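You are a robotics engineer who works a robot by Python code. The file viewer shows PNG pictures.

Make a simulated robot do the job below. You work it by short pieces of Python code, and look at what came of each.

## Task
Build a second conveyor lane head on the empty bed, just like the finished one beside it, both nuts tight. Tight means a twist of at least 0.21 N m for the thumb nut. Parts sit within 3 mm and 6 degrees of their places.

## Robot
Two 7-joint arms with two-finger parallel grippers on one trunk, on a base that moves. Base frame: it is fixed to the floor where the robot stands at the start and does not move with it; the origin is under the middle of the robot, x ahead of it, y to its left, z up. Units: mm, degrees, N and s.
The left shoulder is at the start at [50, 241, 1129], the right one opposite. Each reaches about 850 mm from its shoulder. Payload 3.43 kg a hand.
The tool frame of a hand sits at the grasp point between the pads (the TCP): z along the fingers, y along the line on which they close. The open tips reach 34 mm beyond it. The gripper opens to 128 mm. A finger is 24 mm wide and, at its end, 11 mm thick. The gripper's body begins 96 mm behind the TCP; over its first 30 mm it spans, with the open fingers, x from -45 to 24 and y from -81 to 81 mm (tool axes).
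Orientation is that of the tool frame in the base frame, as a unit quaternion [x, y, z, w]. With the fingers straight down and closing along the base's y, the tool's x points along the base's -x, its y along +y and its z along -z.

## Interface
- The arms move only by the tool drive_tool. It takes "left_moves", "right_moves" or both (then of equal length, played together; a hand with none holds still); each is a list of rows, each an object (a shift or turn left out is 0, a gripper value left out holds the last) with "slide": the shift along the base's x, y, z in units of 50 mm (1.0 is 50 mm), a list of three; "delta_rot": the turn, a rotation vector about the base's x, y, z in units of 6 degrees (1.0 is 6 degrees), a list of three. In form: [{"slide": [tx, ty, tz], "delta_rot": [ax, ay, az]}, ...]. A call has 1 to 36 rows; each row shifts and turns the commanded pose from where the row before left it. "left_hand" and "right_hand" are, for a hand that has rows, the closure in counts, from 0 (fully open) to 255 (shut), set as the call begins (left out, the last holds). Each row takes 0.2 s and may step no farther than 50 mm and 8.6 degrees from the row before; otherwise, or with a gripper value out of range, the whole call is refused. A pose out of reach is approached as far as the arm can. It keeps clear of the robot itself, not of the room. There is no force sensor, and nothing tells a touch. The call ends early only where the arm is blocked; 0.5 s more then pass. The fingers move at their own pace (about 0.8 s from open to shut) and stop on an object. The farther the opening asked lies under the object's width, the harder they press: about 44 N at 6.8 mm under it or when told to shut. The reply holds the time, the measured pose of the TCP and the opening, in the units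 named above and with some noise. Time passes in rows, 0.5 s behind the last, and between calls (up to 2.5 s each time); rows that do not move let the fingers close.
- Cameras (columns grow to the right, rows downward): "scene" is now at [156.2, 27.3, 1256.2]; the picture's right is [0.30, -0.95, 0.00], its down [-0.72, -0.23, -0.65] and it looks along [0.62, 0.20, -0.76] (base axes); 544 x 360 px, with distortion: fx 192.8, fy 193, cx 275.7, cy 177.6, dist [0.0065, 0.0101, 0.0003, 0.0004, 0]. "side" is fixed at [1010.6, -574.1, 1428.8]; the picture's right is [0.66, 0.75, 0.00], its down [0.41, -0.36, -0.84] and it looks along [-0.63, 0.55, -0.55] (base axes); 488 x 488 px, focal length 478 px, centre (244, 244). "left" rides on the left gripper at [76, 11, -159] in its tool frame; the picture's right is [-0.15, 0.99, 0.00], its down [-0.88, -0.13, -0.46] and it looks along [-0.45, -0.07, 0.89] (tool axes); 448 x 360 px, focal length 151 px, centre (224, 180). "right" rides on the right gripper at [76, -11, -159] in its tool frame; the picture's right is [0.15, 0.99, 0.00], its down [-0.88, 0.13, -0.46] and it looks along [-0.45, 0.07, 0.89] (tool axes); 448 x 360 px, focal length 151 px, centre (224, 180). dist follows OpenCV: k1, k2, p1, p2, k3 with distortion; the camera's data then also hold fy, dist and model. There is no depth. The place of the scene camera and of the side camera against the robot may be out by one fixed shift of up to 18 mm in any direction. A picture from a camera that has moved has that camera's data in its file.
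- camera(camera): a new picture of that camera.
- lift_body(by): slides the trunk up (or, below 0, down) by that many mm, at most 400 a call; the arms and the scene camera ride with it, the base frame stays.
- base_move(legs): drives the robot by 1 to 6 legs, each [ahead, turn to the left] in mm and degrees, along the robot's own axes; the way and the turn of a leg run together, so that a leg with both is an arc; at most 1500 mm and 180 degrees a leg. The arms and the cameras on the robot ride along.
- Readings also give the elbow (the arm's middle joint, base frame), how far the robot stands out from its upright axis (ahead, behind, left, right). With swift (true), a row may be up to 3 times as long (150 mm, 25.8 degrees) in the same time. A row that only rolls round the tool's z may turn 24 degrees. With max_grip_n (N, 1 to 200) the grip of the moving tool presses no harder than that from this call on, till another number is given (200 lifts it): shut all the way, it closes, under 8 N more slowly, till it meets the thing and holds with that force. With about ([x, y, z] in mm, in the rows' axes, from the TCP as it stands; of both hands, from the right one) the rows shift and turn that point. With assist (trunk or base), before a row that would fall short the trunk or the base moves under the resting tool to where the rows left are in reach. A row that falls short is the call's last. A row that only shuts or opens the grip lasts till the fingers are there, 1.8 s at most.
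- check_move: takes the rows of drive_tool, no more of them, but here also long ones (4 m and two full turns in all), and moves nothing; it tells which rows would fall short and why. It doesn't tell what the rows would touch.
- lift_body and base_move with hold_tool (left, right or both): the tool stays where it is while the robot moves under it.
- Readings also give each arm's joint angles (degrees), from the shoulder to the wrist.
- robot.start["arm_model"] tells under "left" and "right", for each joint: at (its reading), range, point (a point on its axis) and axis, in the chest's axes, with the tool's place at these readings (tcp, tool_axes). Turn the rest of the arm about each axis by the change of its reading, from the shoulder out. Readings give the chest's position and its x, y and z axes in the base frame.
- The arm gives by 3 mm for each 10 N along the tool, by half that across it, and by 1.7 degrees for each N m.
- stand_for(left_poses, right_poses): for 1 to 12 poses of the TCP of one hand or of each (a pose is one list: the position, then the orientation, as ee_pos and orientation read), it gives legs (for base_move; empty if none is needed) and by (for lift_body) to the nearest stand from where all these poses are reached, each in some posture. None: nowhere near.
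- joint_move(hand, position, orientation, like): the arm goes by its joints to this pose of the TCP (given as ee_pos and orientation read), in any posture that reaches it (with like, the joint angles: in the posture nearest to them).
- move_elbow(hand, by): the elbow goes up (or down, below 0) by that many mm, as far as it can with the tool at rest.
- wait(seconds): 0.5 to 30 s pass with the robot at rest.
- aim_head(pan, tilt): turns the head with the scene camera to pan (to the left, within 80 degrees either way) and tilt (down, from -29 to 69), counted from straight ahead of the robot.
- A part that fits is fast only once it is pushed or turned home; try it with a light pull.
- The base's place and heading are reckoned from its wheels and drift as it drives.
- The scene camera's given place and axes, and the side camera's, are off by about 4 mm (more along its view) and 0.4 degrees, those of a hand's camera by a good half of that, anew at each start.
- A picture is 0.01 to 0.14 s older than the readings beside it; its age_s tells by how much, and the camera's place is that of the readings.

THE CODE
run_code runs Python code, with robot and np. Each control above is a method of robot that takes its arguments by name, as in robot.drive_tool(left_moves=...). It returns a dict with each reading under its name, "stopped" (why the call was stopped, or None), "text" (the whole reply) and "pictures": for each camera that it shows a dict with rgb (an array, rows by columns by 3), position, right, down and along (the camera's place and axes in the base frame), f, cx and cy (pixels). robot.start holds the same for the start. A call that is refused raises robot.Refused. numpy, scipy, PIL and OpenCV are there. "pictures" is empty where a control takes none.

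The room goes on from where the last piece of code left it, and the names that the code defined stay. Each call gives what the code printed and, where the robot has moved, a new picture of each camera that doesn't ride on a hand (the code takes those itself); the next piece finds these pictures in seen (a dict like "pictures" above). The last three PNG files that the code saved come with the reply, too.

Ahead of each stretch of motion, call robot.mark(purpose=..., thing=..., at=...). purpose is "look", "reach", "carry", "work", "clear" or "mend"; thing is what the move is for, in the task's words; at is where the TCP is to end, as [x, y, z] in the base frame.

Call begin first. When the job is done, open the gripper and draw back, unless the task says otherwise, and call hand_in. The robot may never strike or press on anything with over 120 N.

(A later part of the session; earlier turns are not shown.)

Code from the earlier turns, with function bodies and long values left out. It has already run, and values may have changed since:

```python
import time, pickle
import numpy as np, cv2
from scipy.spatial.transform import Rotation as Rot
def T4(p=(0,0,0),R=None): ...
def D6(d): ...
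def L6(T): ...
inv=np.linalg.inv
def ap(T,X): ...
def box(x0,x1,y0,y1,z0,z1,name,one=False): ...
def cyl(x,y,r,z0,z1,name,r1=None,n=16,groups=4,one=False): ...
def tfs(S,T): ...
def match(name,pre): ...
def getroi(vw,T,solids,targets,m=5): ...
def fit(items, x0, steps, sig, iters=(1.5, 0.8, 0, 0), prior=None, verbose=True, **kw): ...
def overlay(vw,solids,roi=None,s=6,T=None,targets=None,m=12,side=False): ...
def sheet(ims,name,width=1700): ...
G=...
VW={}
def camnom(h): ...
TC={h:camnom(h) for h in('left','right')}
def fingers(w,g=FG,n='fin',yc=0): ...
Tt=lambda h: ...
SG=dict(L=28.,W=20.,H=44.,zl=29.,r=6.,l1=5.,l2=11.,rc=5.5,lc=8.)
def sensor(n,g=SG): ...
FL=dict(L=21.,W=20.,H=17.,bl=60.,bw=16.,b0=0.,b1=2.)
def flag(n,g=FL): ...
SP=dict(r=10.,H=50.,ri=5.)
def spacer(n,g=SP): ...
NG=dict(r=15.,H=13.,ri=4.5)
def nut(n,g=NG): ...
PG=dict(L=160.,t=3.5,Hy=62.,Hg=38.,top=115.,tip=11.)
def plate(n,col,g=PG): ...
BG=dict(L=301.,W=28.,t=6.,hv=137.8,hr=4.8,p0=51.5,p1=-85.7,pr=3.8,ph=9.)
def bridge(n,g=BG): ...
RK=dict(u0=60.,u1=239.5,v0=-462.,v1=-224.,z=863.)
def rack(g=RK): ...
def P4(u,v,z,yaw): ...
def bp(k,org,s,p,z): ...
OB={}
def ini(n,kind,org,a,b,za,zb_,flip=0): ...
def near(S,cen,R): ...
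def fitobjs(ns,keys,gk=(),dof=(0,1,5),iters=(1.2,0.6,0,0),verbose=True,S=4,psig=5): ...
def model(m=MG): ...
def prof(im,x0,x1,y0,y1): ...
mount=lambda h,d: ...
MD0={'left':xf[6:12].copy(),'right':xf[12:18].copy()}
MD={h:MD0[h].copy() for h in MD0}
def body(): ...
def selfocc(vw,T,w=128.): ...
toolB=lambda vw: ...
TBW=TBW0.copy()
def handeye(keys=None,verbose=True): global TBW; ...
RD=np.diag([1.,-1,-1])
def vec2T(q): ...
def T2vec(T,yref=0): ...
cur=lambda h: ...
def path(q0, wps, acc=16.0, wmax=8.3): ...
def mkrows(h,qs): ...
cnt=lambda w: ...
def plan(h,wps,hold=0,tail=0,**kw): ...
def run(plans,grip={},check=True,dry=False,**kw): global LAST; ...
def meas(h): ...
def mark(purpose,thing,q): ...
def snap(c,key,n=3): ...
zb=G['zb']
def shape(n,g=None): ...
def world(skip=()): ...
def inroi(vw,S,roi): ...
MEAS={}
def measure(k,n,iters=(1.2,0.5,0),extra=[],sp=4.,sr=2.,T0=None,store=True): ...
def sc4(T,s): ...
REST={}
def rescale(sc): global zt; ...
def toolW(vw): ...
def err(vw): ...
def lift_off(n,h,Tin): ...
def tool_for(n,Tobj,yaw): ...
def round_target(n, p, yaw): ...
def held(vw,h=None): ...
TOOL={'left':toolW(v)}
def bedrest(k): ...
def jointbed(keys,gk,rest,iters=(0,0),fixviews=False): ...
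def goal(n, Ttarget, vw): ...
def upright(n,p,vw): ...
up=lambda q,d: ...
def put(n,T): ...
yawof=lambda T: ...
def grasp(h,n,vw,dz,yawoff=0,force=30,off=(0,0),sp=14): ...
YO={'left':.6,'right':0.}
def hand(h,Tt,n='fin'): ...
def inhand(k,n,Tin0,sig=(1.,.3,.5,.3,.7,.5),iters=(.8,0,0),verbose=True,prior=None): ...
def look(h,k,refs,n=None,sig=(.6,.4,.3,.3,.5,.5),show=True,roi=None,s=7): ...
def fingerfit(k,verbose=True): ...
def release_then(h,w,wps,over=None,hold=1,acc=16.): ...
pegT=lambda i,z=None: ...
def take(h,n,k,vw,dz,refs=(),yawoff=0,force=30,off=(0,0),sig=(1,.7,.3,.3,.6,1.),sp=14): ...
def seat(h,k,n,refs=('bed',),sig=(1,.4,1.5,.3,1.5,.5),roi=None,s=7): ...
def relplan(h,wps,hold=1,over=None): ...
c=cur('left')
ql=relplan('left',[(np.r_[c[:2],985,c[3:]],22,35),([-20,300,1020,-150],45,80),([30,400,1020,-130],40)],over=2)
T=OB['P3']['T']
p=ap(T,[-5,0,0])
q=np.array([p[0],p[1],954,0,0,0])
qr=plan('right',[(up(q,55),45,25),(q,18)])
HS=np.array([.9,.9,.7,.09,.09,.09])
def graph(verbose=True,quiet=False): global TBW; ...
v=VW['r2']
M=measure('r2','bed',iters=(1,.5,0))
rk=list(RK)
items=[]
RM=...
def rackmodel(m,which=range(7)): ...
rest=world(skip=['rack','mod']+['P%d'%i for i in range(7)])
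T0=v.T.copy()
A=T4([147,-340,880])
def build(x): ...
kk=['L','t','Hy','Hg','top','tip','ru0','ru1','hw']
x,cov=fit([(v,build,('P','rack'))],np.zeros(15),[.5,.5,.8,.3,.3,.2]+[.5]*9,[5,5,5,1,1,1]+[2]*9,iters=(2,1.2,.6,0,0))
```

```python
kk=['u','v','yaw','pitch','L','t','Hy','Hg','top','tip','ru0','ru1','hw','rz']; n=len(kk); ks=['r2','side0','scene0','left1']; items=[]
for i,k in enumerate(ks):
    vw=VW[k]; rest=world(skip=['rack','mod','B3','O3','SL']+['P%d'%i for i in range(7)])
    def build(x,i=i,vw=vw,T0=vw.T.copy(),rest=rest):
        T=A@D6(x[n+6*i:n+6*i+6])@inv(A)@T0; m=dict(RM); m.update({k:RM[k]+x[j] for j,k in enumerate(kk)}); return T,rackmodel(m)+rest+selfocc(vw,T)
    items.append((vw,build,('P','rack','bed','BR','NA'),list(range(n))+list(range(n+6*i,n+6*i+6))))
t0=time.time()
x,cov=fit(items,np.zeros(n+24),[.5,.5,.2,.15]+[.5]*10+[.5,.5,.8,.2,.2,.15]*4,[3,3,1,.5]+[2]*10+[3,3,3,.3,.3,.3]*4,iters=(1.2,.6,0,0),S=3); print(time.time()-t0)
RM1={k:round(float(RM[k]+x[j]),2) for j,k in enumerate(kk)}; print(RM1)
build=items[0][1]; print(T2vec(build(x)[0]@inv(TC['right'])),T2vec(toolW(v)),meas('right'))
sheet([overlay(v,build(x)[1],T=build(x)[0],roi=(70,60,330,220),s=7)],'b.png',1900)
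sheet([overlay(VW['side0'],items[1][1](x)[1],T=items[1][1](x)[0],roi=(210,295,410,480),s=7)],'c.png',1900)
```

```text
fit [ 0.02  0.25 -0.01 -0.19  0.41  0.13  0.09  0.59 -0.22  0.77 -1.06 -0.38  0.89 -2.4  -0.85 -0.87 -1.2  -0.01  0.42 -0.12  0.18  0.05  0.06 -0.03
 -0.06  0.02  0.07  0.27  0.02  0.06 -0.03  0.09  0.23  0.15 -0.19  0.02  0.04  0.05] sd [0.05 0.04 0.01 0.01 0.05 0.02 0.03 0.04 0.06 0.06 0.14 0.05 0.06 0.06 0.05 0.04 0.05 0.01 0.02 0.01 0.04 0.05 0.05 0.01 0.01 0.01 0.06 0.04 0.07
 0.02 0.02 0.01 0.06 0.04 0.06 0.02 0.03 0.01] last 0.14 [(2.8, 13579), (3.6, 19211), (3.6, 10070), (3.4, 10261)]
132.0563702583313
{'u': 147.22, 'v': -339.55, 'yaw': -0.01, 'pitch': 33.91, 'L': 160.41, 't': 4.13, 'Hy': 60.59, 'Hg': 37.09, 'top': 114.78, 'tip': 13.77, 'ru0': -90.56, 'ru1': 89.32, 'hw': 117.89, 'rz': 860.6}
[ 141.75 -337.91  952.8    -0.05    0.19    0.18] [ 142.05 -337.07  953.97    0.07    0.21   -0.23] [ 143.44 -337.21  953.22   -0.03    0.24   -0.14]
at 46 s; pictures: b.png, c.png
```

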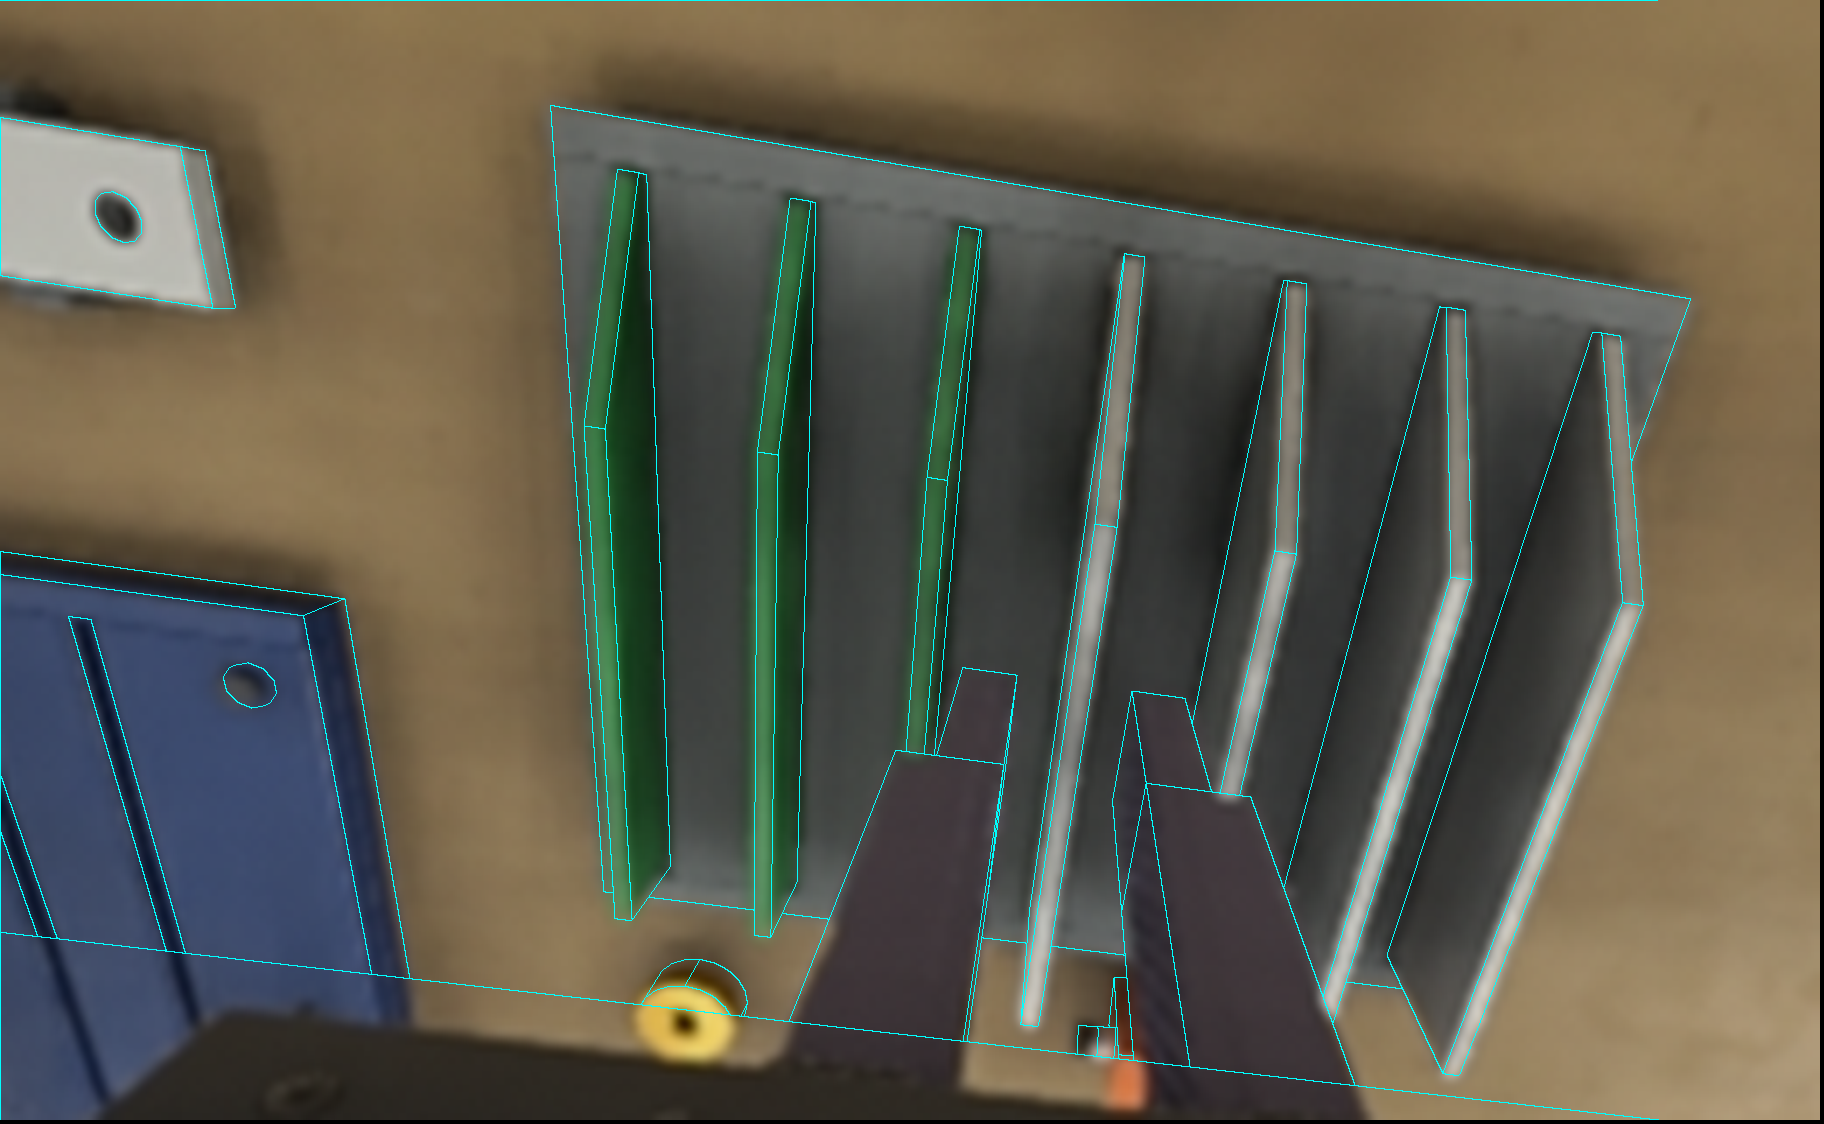

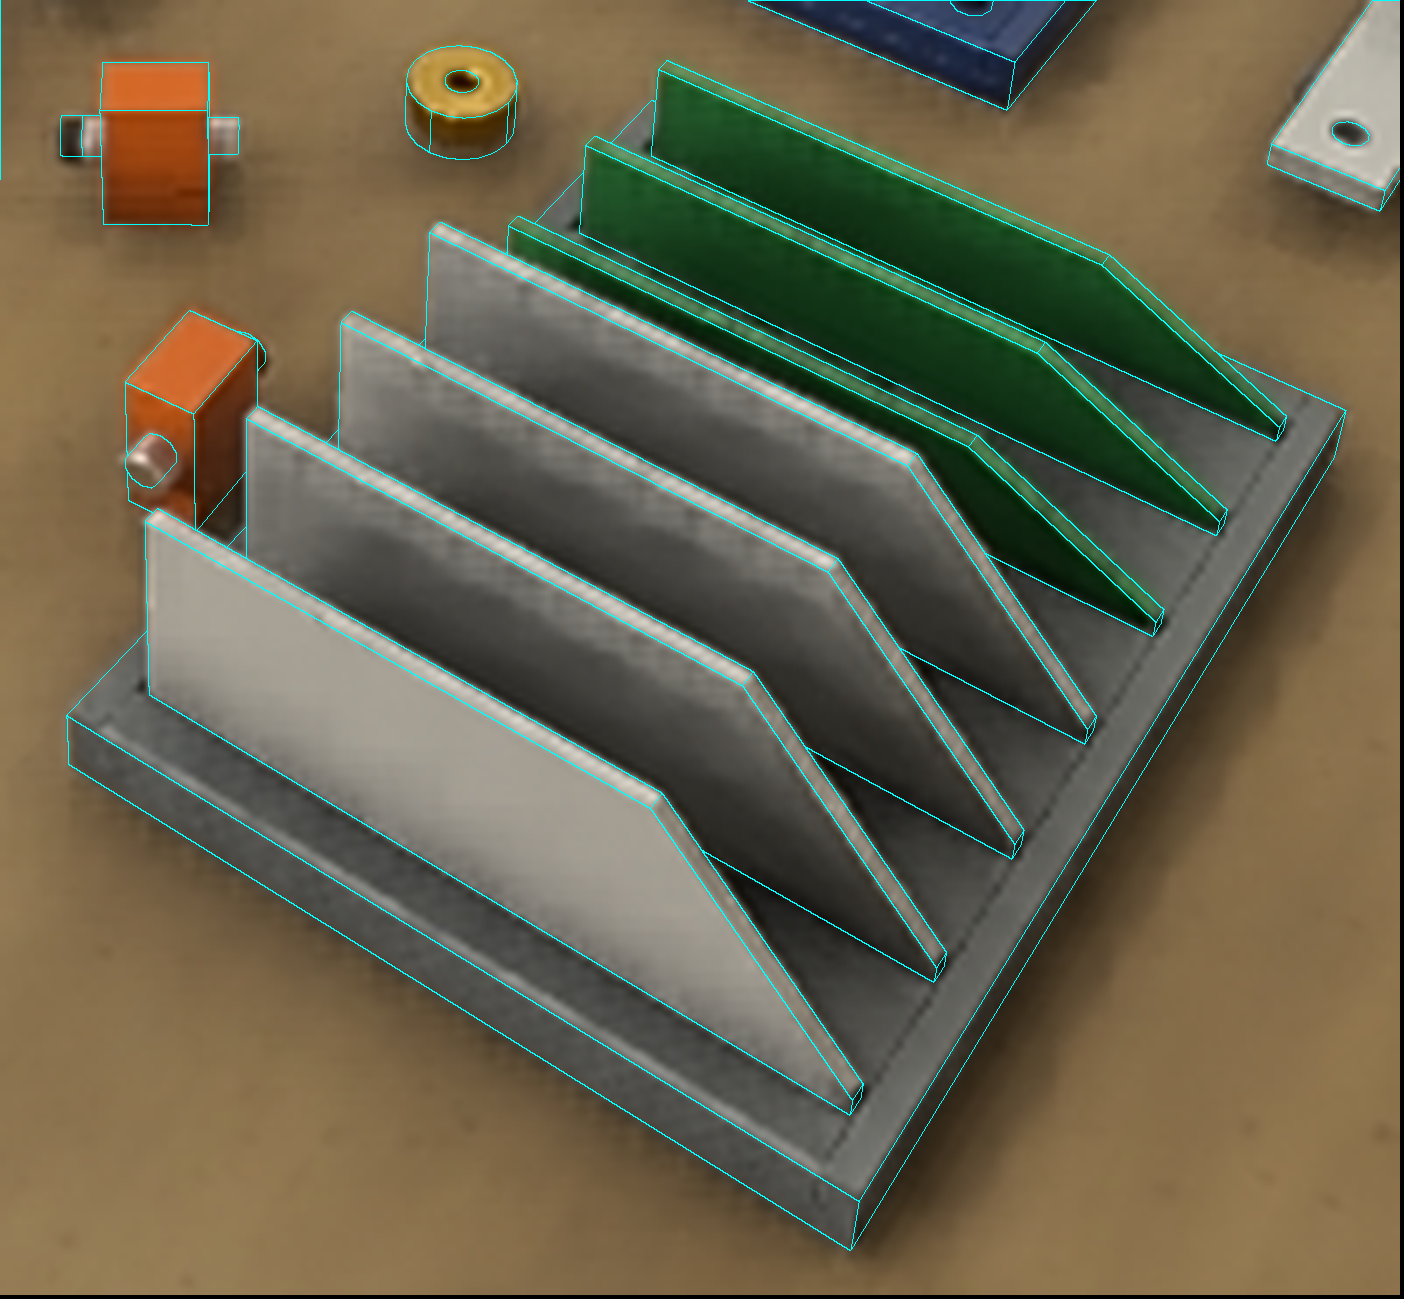

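```python
for it,k in zip(items,ks): VW[k].T=it[1](x)[0]
RM.update(RM1); PG.update({k:RM[k] for k in('L','t','Hy','Hg','top','tip')}); PG.update(L=160.2,t=4.05)
RK.update(u0=RM['u']+RM['ru0'],u1=RM['u']+RM['ru1'],v0=RM['v']-RM['hw'],v1=RM['v']+RM['hw'],z=861.)
for i in range(7): OB['P%d'%i]['T']=P4(RM['u'],RM['v']+(3-i)*RM['pitch'],RM['z'],0)
for m in [m for m in MEAS if m[1].startswith('P') or m[0]=='r2']: del MEAS[m]
def pin(k,A,cov):
    C=2*cov+np.diag([.15,.15,.3,.05,.05,.03])**2
    MEAS[(k,'bed',0)]=dict(Z=inv(VW[k].T)@A,A=A,L=np.linalg.cholesky(inv(C)).T,b=np.zeros(6))
pin('r2',A,cov[n:n+6,n:n+6]); graph()
def locate(h,k,refs,store=True,iters=(1.,.5,0,0),new=True):
    v=snap(h,k) if new else VW[k]; TOOL[h]=toolW(v); T0=v.T.copy(); A=T4(toolW(v)[:3,3]+[0,0,-45]); Th=held(v,h); base=inroi(v,world(),(-30,-30,480,300))
    def build(x):
        T=A@D6(x)@inv(A)@T0; return T,base+tfs(Th,T@inv(T0))+selfocc(v,T)
    x,cov=fit([(v,build,tuple(r+'_' for r in refs))],np.zeros(6),[.4,.4,.6,.2,.2,.15],[1.5,1.5,1.5,.15,.15,.2],iters=iters,verbose=False,S=3); v.T=build(x)[0]; TOOL[h]=toolW(v)
    print(' ',k,'vision-arm',x,'sd',np.sqrt(np.diag(cov)),'err',err(v))
    if store: pin(k,A,cov)
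    return v
v=VW['r2']; E=err(v); print(E)
def plate_grasp(n,vw,h='right'):
    T=OB[n]['T']; p=ap(T,[-5,0,0]); tgt=np.array([p[0],p[1]-YO[h]*-1*0,906.,yawof(T),0,0]); E=err(vw)
    r=run({h:plan(h,[(tgt-E,16)])})
    return r
r=plate_grasp('P3',v)
v=locate('right','r3',['rack','bed','BR','P0','P1','P2','P3','P4','P5','P6']); print(T2vec(toolW(v)),OB['P3']['T'][:3,3]); fingerfit('r3')
sheet([overlay(v,world()+hand('right',toolW(v)),roi=(120,60,330,220),s=8)],'b.png',1900)
```

```text
outliers [(('l12', 'mod', 0), 4.1)]
arm res {'l12': [-1.11, 0.84, 0.09, -0.04, -0.04, -0.04], 'l14': [0.55, -0.68, 0.35, -0.03, 0.08, -0.08], 'l2': [-0.73, 0.21, 0.19, 0.03, 0.02, 0.05], 'l3': [-0.57, -0.38, -0.37, 0.07, -0.01, 0.01], 'l4': [-0.16, 0.63, -0.32, 0.01, -0.02, 0.03], 'l7': [-0.25, 0.49, 0.3, -0.0, 0.01, 0.0], 'l8': [0.05, -0.75, 0.01, -0.04, 0.03, 0.11], 'l9': [0.78, 0.59, -0.46, 0.04, -0.02, -0.07], 'left1': [0.52, -0.6, -0.06, -0.01, 0.0, 0.01], 'r2': [0.72, -0.51, 0.42, 0.04, 0.04, 0.04], 'right1': [-0.49, 0.85, -0.16, -0.02, -0.04, 0.0]}
TBW [485.13 124.7  865.79   0.05  -0.06  12.87] mounts {'left': array([ 0.78, -1.93, -0.81, -0.06,  0.05, -0.03]), 'right': array([-0.04,  1.57, -0.04,  0.01,  0.21,  0.23])} scale ppt 0.5
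[ 0.97  2.33 -0.98  0.06  0.23 -0.05]
right 4 rows t 47.2 stopped None cmd [ 141.25 -341.88  906.98   -0.06   -0.23    0.05] 
   read-cmd [ 0.11 -0.25  0.65 -0.06 -0.06 -0.08] cam-cmd [ 2.18 -0.36 -0.45  0.07  0.06 -0.16] open 22.1 j [111.2, 42.0, -121.7, 77.6, -70.8, 77.3, 28.4] chest [100.1, 11.3, 1128.5]
  r3 vision-arm [-1.18  1.11 -0.6  -0.06 -0.07 -0.05] sd [0.03 0.01 0.02 0.01 0.02 0.01] err [ 0.94  0.79 -1.04  0.02 -0.   -0.23]
[ 142.19 -341.09  905.94   -0.04   -0.23   -0.18] [ 147.22 -339.55  851.2 ]
 fit [-0.29  0.62  1.19 -0.13] sd [0.32 0.07 0.21 0.15] last 0.08 [(1.7, 1494)]
at 47 s; pictures: scene, side, b.png
```

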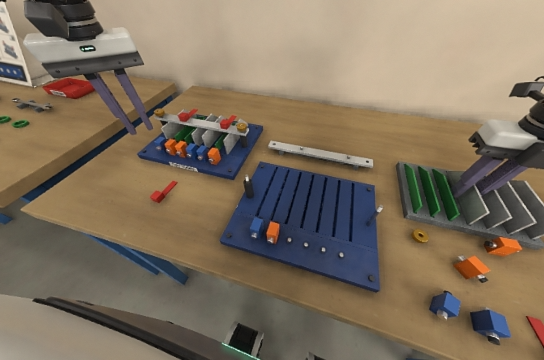

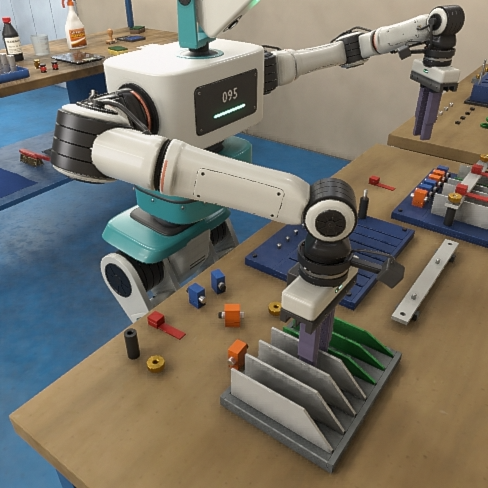

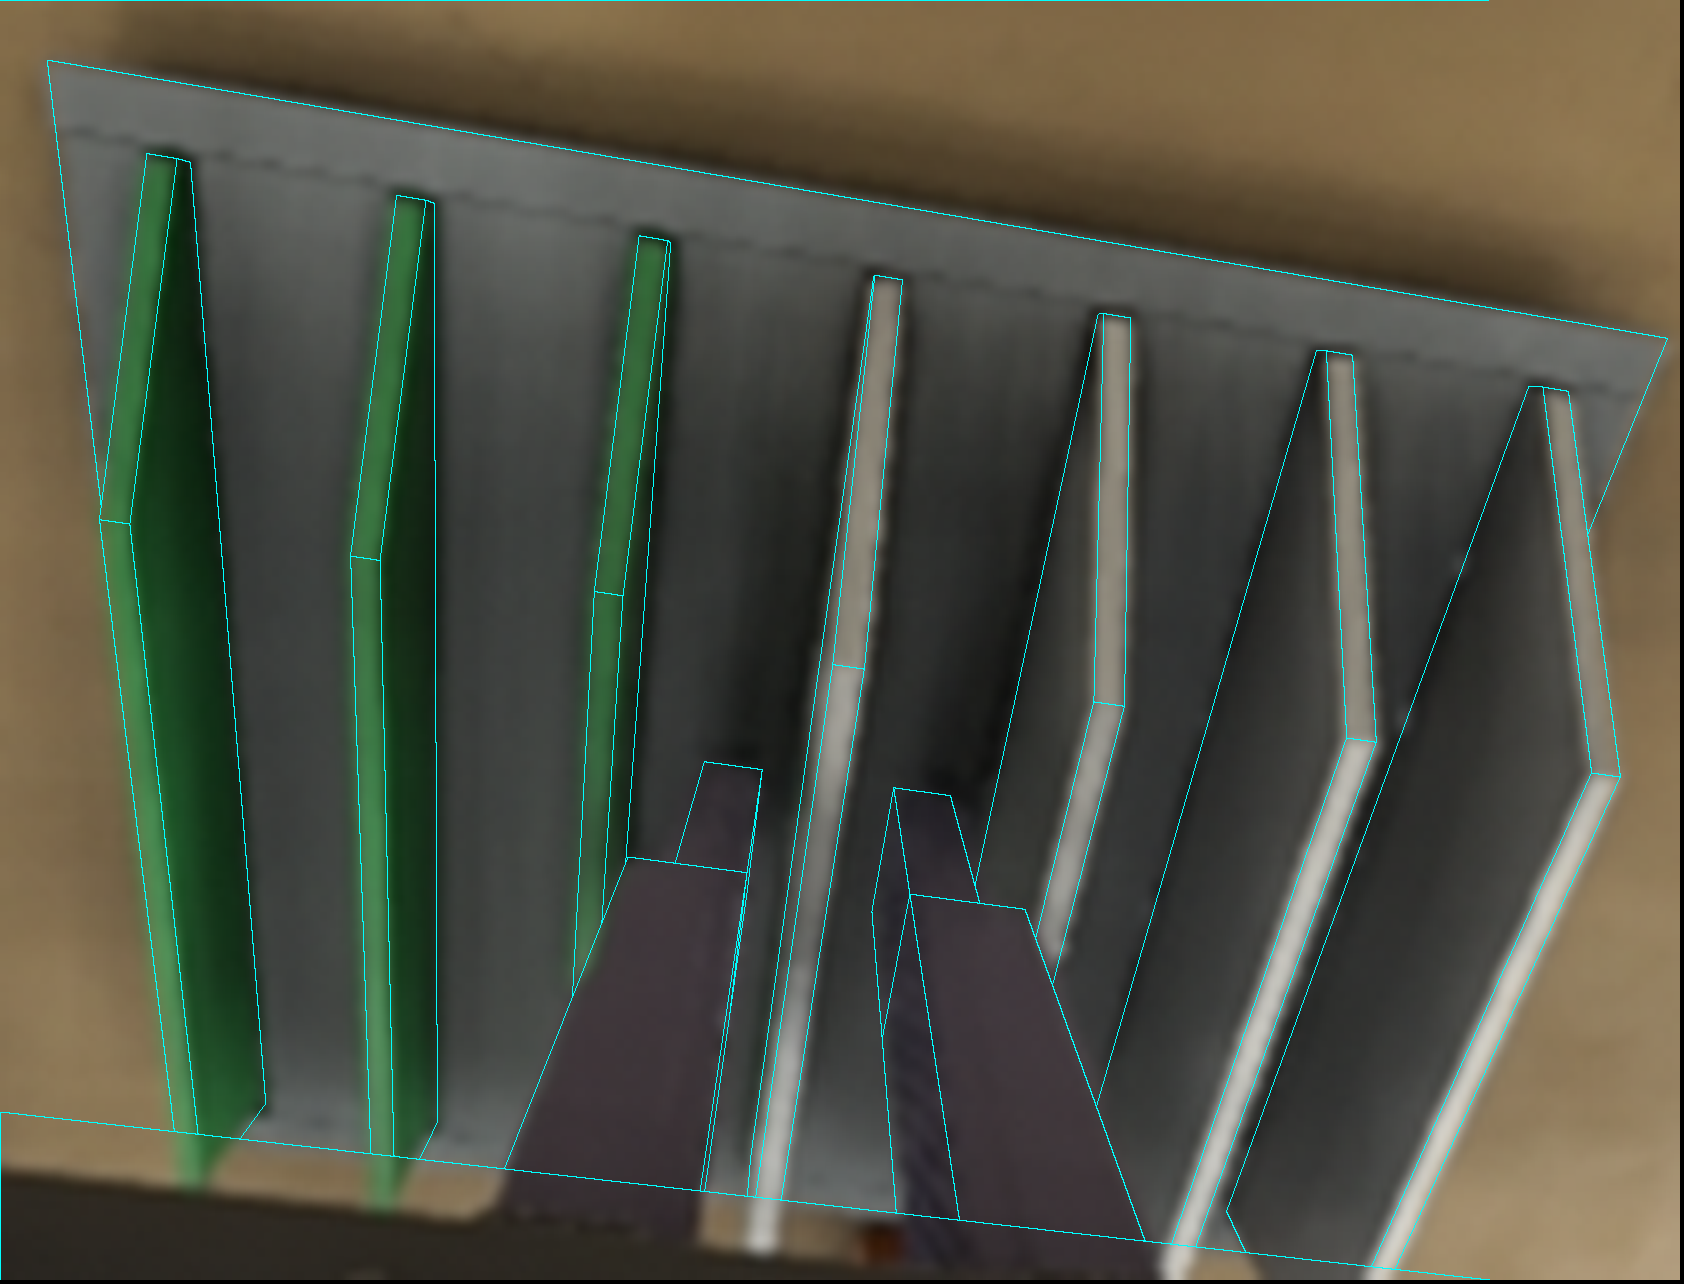

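```python
YO['right']=.5
c=cur('right'); r=run({'right':[c+[0,2.0,0,0,0,0]]*4},grip={'right':0},max_grip_n=35)
PL=['P%d'%i for i in range(7)]
v=locate('right','r4',['rack','bed','BR']+[p for p in PL if p!='P3'],store=False); print(T2vec(toolW(v)))
Tin=inv(toolW(v))@OB['P3']['T']; print(Tin[:3,3],L6(T4(R=RD)@Tin)[3:])
Tin=inhand('r4','P3',Tin,sig=(1,1,.3,.3,.2,.5)); print(L6(toolW(v)@Tin))
sheet([overlay(v,world(skip=('P3',))+tfs(shape('P3'),toolW(v)@Tin)+hand('right',toolW(v)),roi=(170,60,290,220),s=7,side=True)],'b.png',1900)
```

```text
right 4 rows t 48.0 stopped None cmd [ 141.25 -339.88  906.98   -0.06   -0.23    0.05] 
   read-cmd [-0.33 -0.61  0.45 -0.06 -0.06 -0.08] cam-cmd [ 1.67  0.4   0.67  0.03 -0.   -0.15] open 3.4 j [111.2, 41.8, -121.6, 77.6, -70.8, 77.3, 28.6] chest [100.0, 11.4, 1128.5]
  r4 vision-arm [-0.6   0.41 -1.66 -0.   -0.02  0.01] sd [0.03 0.01 0.02 0.01 0.02 0.01] err [ 1.07  0.81 -0.98  0.04 -0.01 -0.17]
[ 142.31 -339.07  906.     -0.02   -0.24   -0.12]
[ 4.79  0.25 54.81] [0.24 0.12 0.02]
 fit [-0.68 -0.42  0.11  0.35  0.02 -0.19] sd [0.26 0.08 0.24 0.1  0.19 0.09] last 0.12 [(3.6, 957)]
 in hand P3 [ 4.1   0.48 54.7 ] rot [ 0.59  0.14 -0.17]
[ 146.53 -339.79  851.31    0.35    0.02   -0.19]
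at 48 s; pictures: scene, side, b.png
```

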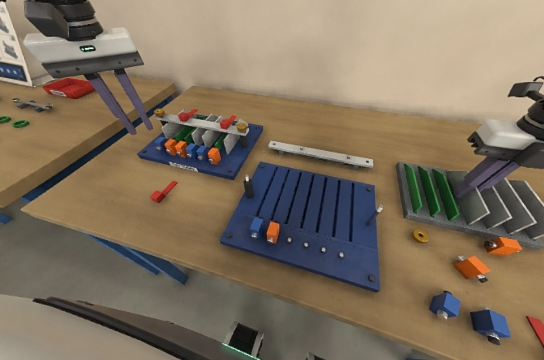

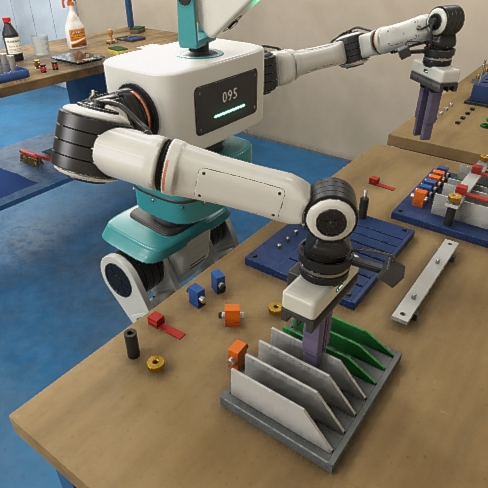

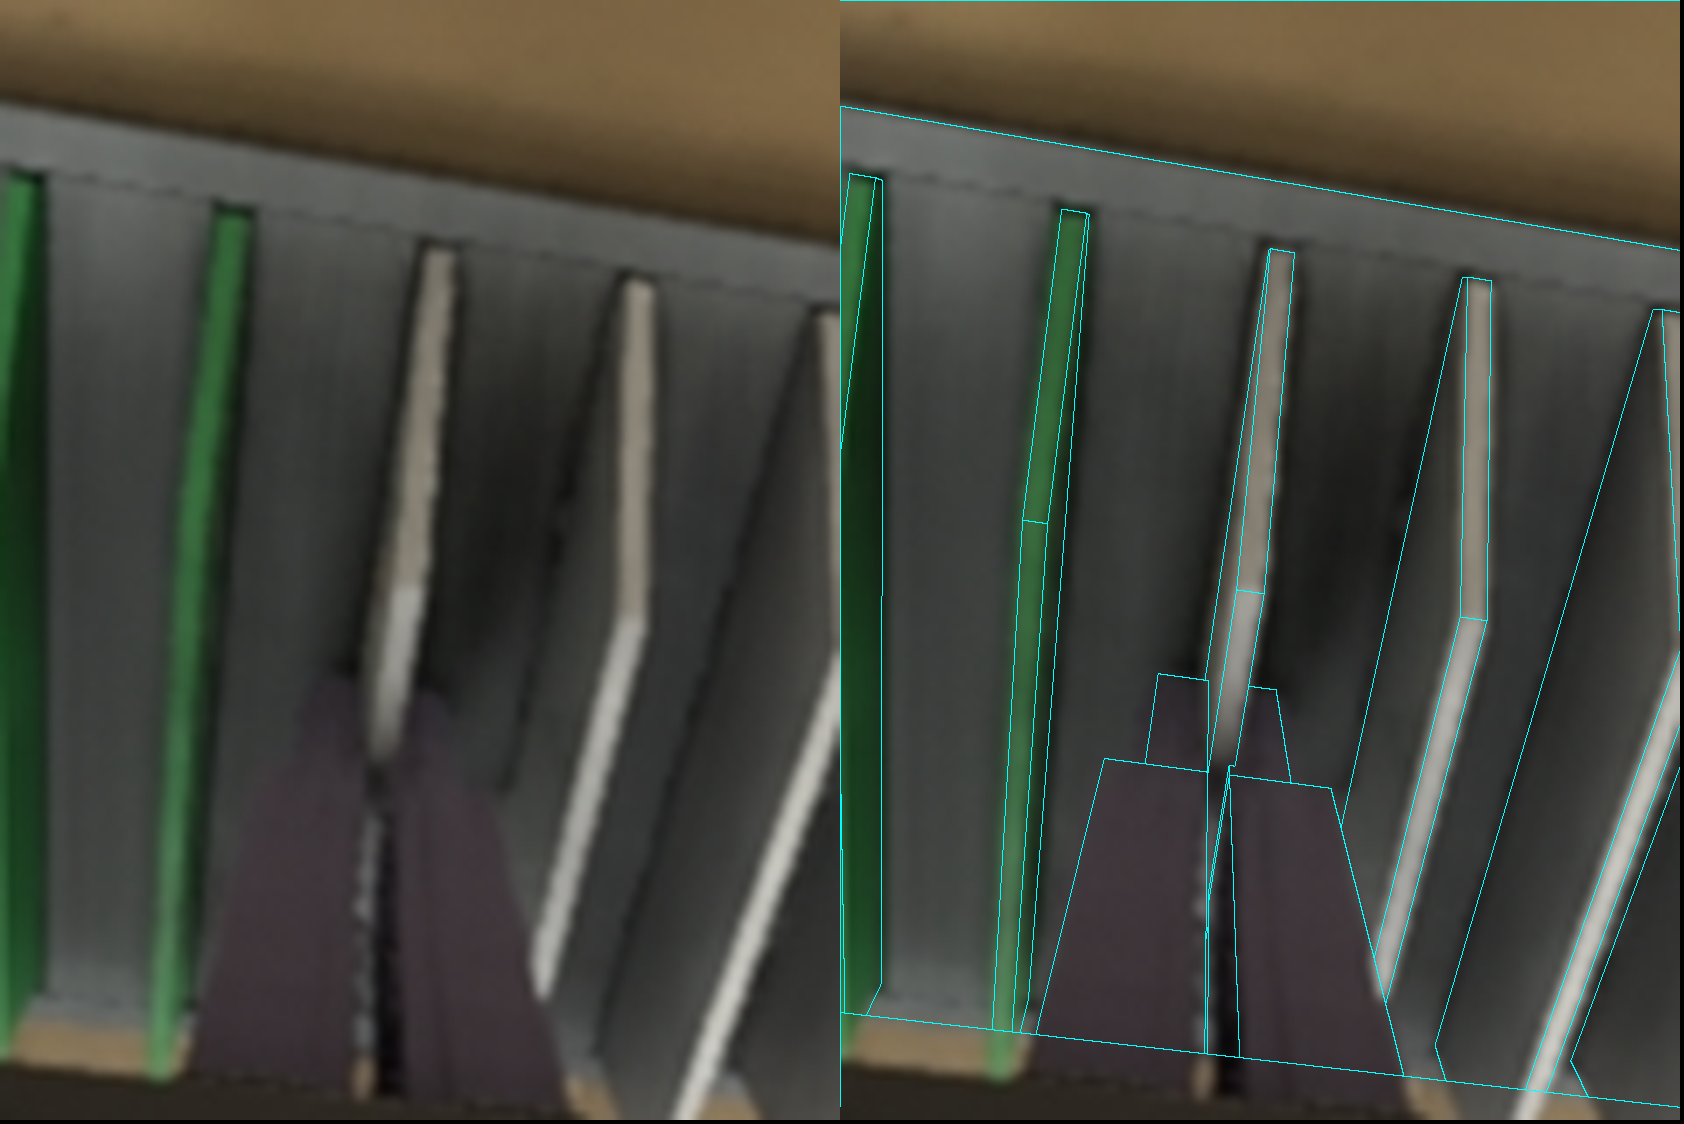

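```python
lift_off('P3','right',Tin)
slotT=lambda i,z=851.2:P4((G['s0']+G['s1'])/2,(3-i)*G['pitch'],z,0)
def carry_plate(n,i,E,clear,ztop=1003):
    Tin=OB[n]['Tin']; q=T2vec(slotT(i)@inv(Tin),0); c=cur('right'); mark('carry','grey guide' if OB[n]['col']=='y' else 'green guide',q)
    qq=q-E; hz=qq[2]+(zb-851.2)+clear
    wps=[(np.r_[c[:2],c[2]+14,c[3:]],8,1),(np.r_[c[:2],ztop+5,c[3:]],32,30),(np.r_[qq[:2],ztop,qq[3:]],46,35),(np.r_[qq[:2],hz,qq[3:]],20)]
    return run({'right':plan('right',wps)})
r=carry_plate('P3',0,np.array([1,.8,-1,0,0,-.15]),9)
def platelook(k,n,refs=('bed',),sig=(.5,.4,.2,.25,.15,.3)):
    v=locate('right',k,list(refs),store=False)
    Tin=inhand(k,n,OB[n]['Tin'],sig=sig,iters=(.4,0,0)); v.Tin=Tin; print('  plate at',L6(toolW(v)@Tin))
    sheet([overlay(v,world()+tfs(shape(n),toolW(v)@Tin)+hand('right',toolW(v)),roi=(170,60,290,220),s=7,side=True)],'a.png',1900)
    return v
v=platelook('r5','P3'); print(slotT(0)[:3,3])
s=snap('side','s5'); c5=snap('scene','c5'); Sx=tfs(shape('P3'),toolW(v)@v.Tin)
sheet([overlay(x_,world()+Sx+hand('right',toolW(v)),targets=('P3_',),s=9,side=True,m=8) for x_ in (s,c5)],'b.png',1900)
```

```text
right 19 rows t 52.3 stopped None cmd [ 30.27 102.57 926.18   0.17  -0.59   0.01] 
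   read-cmd [-0.61 -0.65 -1.18 -0.29  0.08  0.1 ] cam-cmd [ 1.68 -0.27 -1.49 -0.19  0.1  -0.02] open 3.4 j [112.0, -15.7, -112.4, 65.5, -58.1, 75.5, 71.9] chest [99.9, 10.9, 1129.7]
  r5 vision-arm [-0.36  1.95 -0.49 -0.12 -0.27  0.12] sd [0.06 0.03 0.09 0.02 0.03 0.02] err [ 1.1   1.77 -1.98 -0.07 -0.02 -0.29]
 fit [ 0.2   0.06  0.02 -0.54 -0.03 -0.02] sd [0.14 0.08 0.19 0.11 0.15 0.09] last 0.05 [(2.9, 952)]
 in hand P3 [ 4.32  0.71 54.68] rot [ 0.05  0.11 -0.19]
  plate at [ 35.96 103.06 869.55  -0.56  -0.17  -0.09]
[ 35.51 102.33 851.2 ]
at 52 s; pictures: scene, side, a.png, b.png
```

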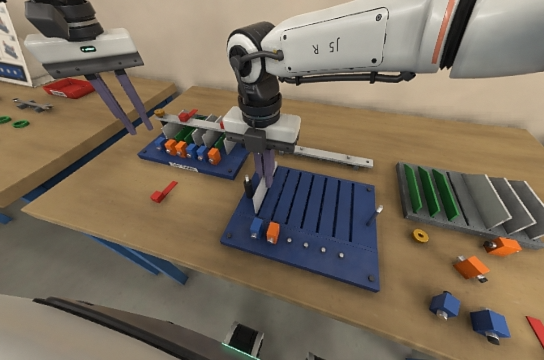

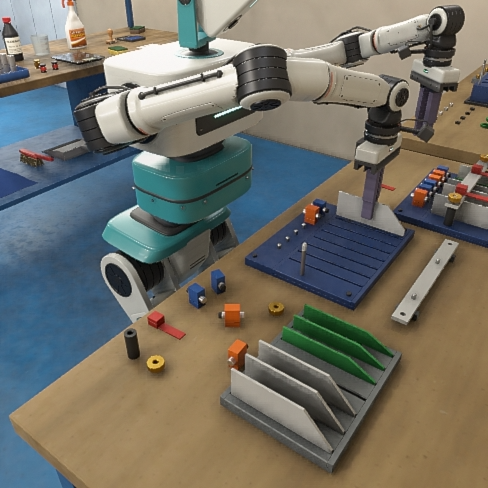

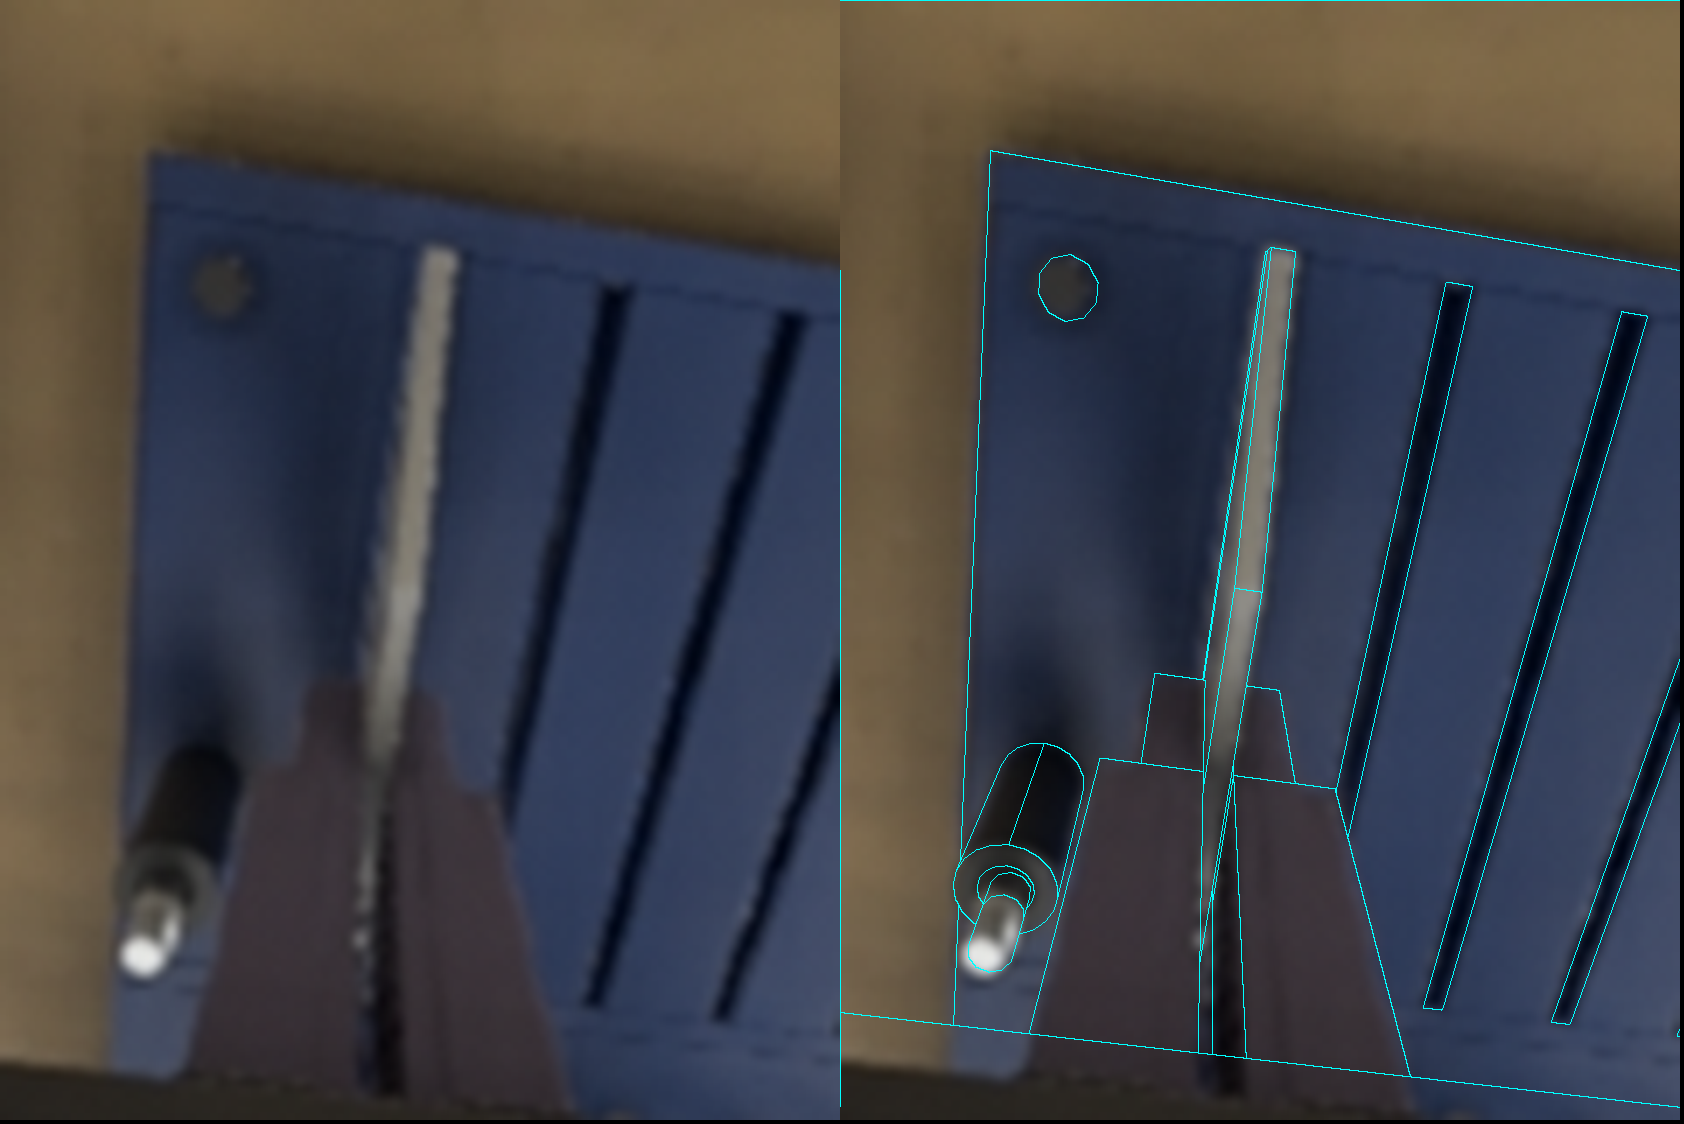

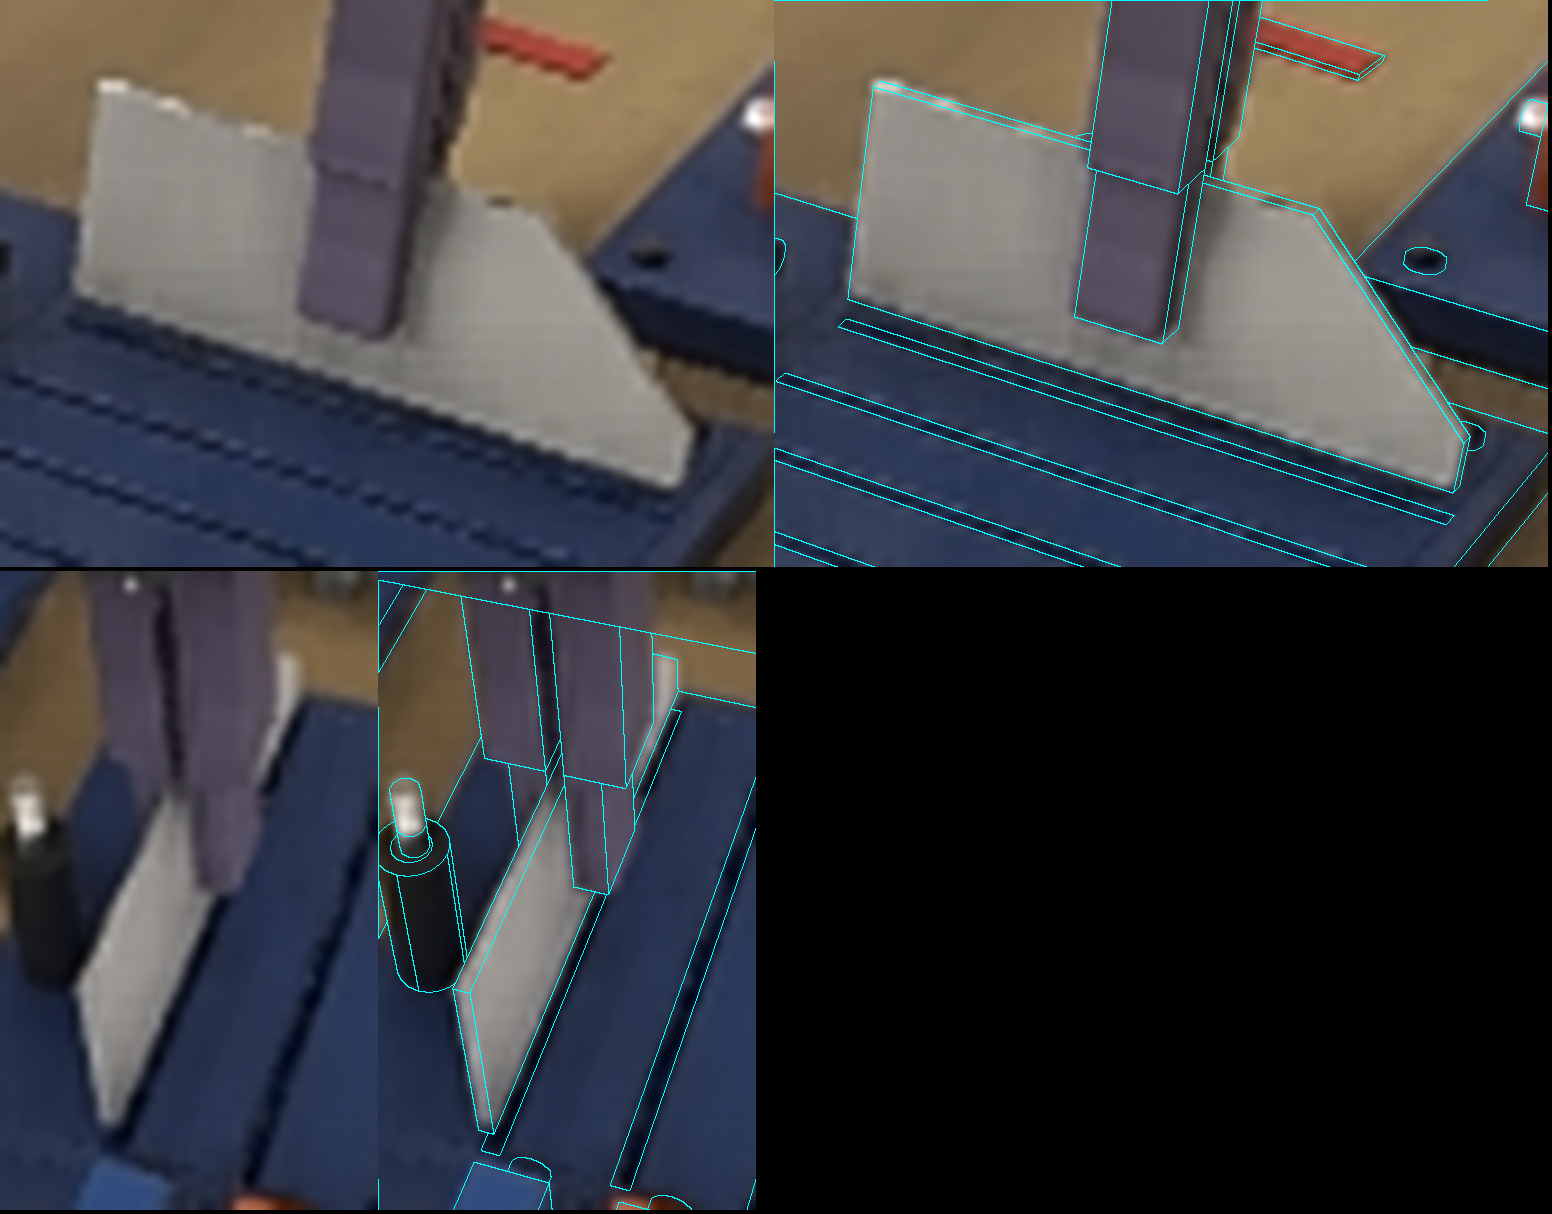

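```python
def armmask(h,Tt):
    return tfs([box(-50,30,-70,70,-165,-96,'xhand',one=True),cyl(0,0,48,-290,-160,'xwrist',n=8,one=True),box(50,110,-35,35,-200,-130,'xcam',one=True)],Tt)
def fixview(c,k,h,Tt,refs=('bed',),extra=[]):
    vw=snap(c,k); T0=vw.T.copy(); A=T4([0,0,zb]); base=world()+extra+hand(h,Tt,'xf')+armmask(h,Tt)
    def build(x): return A@D6(x)@inv(A)@T0,base
    x,cov=fit([(vw,build,tuple(r+'_' for r in refs))],np.zeros(6),[.5,.5,1.,.3,.3,.2],[2,2,2,.15,.15,.15] if c=='scene' else [.3,.3,.3,.02,.02,.02],iters=(.8,0,0) if c=='scene' else (0,),verbose=False,S=3); vw.T=build(x)[0]
    return vw
def multi(n,v,others,Tin0,sig=(.6,.5,.4,.3,.2,.3)):
    h=v.name; Tt=toolW(v); loc=shape(n); X=np.concatenate([s.V for s in loc]); A=T4((X.min(0)+X.max(0))/2); size=np.linalg.norm(X.max(0)-X.min(0)); a=min(np.degrees(.8/size),2)
    wd={'sensor':SG['W'],'flag':FL['W'],'spacer':2*SP['r'],'nut':2*NG['r'],'plate':PG['t'],'bridge':BG['W']}[OB[n]['kind']]+.05; items=[]
    for vw in [v]+others:
        roi=getroi(vw,vw.T,tfs(loc,Tt@Tin0),(n+'_',),10); base=inroi(vw,world(skip=(n,))+tfs(body(),Tt)+(armmask(h,Tt) if vw is not v else []),roi)
        def build(x,vw=vw,base=base):
            Ti=Tin0@A@D6(x)@inv(A); return vw.T,tfs(loc,Tt@Ti)+base+tfs(fingers(wd,yc=ap(Ti,[0,0,A[2,3]])[1]),Tt)
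        items.append((vw,build,(n+'_',)))
    x,cov=fit(items,np.zeros(6),[.4]*3+[a]*3,sig,iters=(.3,0,0),S=4); Tin=Tin0@A@D6(x)@inv(A)
    print('  multi: in hand',Tin[:3,3],L6(T4(R=RD)@Tin)[3:],'at',L6(Tt@Tin)); return Tin
c5=fixview('scene','c5','right',toolW(v),extra=Sx); s5=fixview('side','s5','right',toolW(v),extra=Sx)
Tm=multi('P3',v,[c5,s5],v.Tin); Tm2=multi('P3',v,[s5],v.Tin)
```

```text
fit [-0.02 -0.08  0.44 -0.05  0.15  0.1 ] sd [0.09 0.05 0.08 0.08 0.07 0.05] last 0.1 [(2.9, 948), (5.3, 606), (4.2, 1138)]
  multi: in hand [ 4.22  0.81 54.25] [ 0.    0.26 -0.09] at [ 35.86 102.96 869.99  -0.6   -0.02   0.01]
 fit [-0.07 -0.01  0.47 -0.13  0.14  0.01] sd [0.09 0.06 0.08 0.1  0.08 0.06] last 0.09 [(2.8, 945), (4.1, 1140)]
  multi: in hand [ 4.17  0.79 54.22] [-0.07  0.25 -0.18] at [ 35.82 102.99 870.02  -0.68  -0.03  -0.09]
at 52 s; pictures: none, as the robot has not moved
```

```python
Tin=Tm.copy(); Tin[:3,:3]=RD@Rot.from_rotvec(np.radians([.1,.2,-.12])).as_matrix(); OB['P3']['Tin']=Tin
qP=goal('P3',slotT(0),v); print(qP,cur('right'))
r=run({'right':plan('right',[(up(qP,15),4,1),(up(qP,6.5),3)])})
v=platelook('r6','P3',sig=(.7,.4,1,.25,.5,.3))
```

```text
[ 29.99 101.45 907.41   0.19  -0.08   0.09] [ 30.27 102.57 926.18   0.17  -0.59   0.01]
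right 5 rows t 53.5 stopped None cmd [ 29.99 101.45 913.91   0.19  -0.08   0.09] 
   read-cmd [ 0.41  0.59 -1.11 -0.2   0.16  0.07] cam-cmd [ 1.41  0.86 -0.38 -0.16  0.16  0.01] open 3.4 j [110.9, -15.2, -113.1, 66.4, -58.8, 73.9, 72.2] chest [99.9, 11.0, 1129.7]
  r6 vision-arm [ 0.53  0.79 -0.17 -0.08 -0.31  0.11] sd [0.06 0.03 0.1  0.02 0.03 0.02] err [ 1.7   1.71 -0.55 -0.05  0.08 -0.3 ]
 fit [ 0.11  0.29  0.6   0.07  0.03 -0.27] sd [0.19 0.08 0.41 0.09 0.38 0.08] last 0.26 [(3.0, 949)]
 in hand P3 [ 4.32  0.48 53.65] rot [ 0.17  0.23 -0.39]
  plate at [ 36.2  102.69 859.72   0.17   0.03  -0.25]
at 54 s; pictures: scene, side, a.png
```

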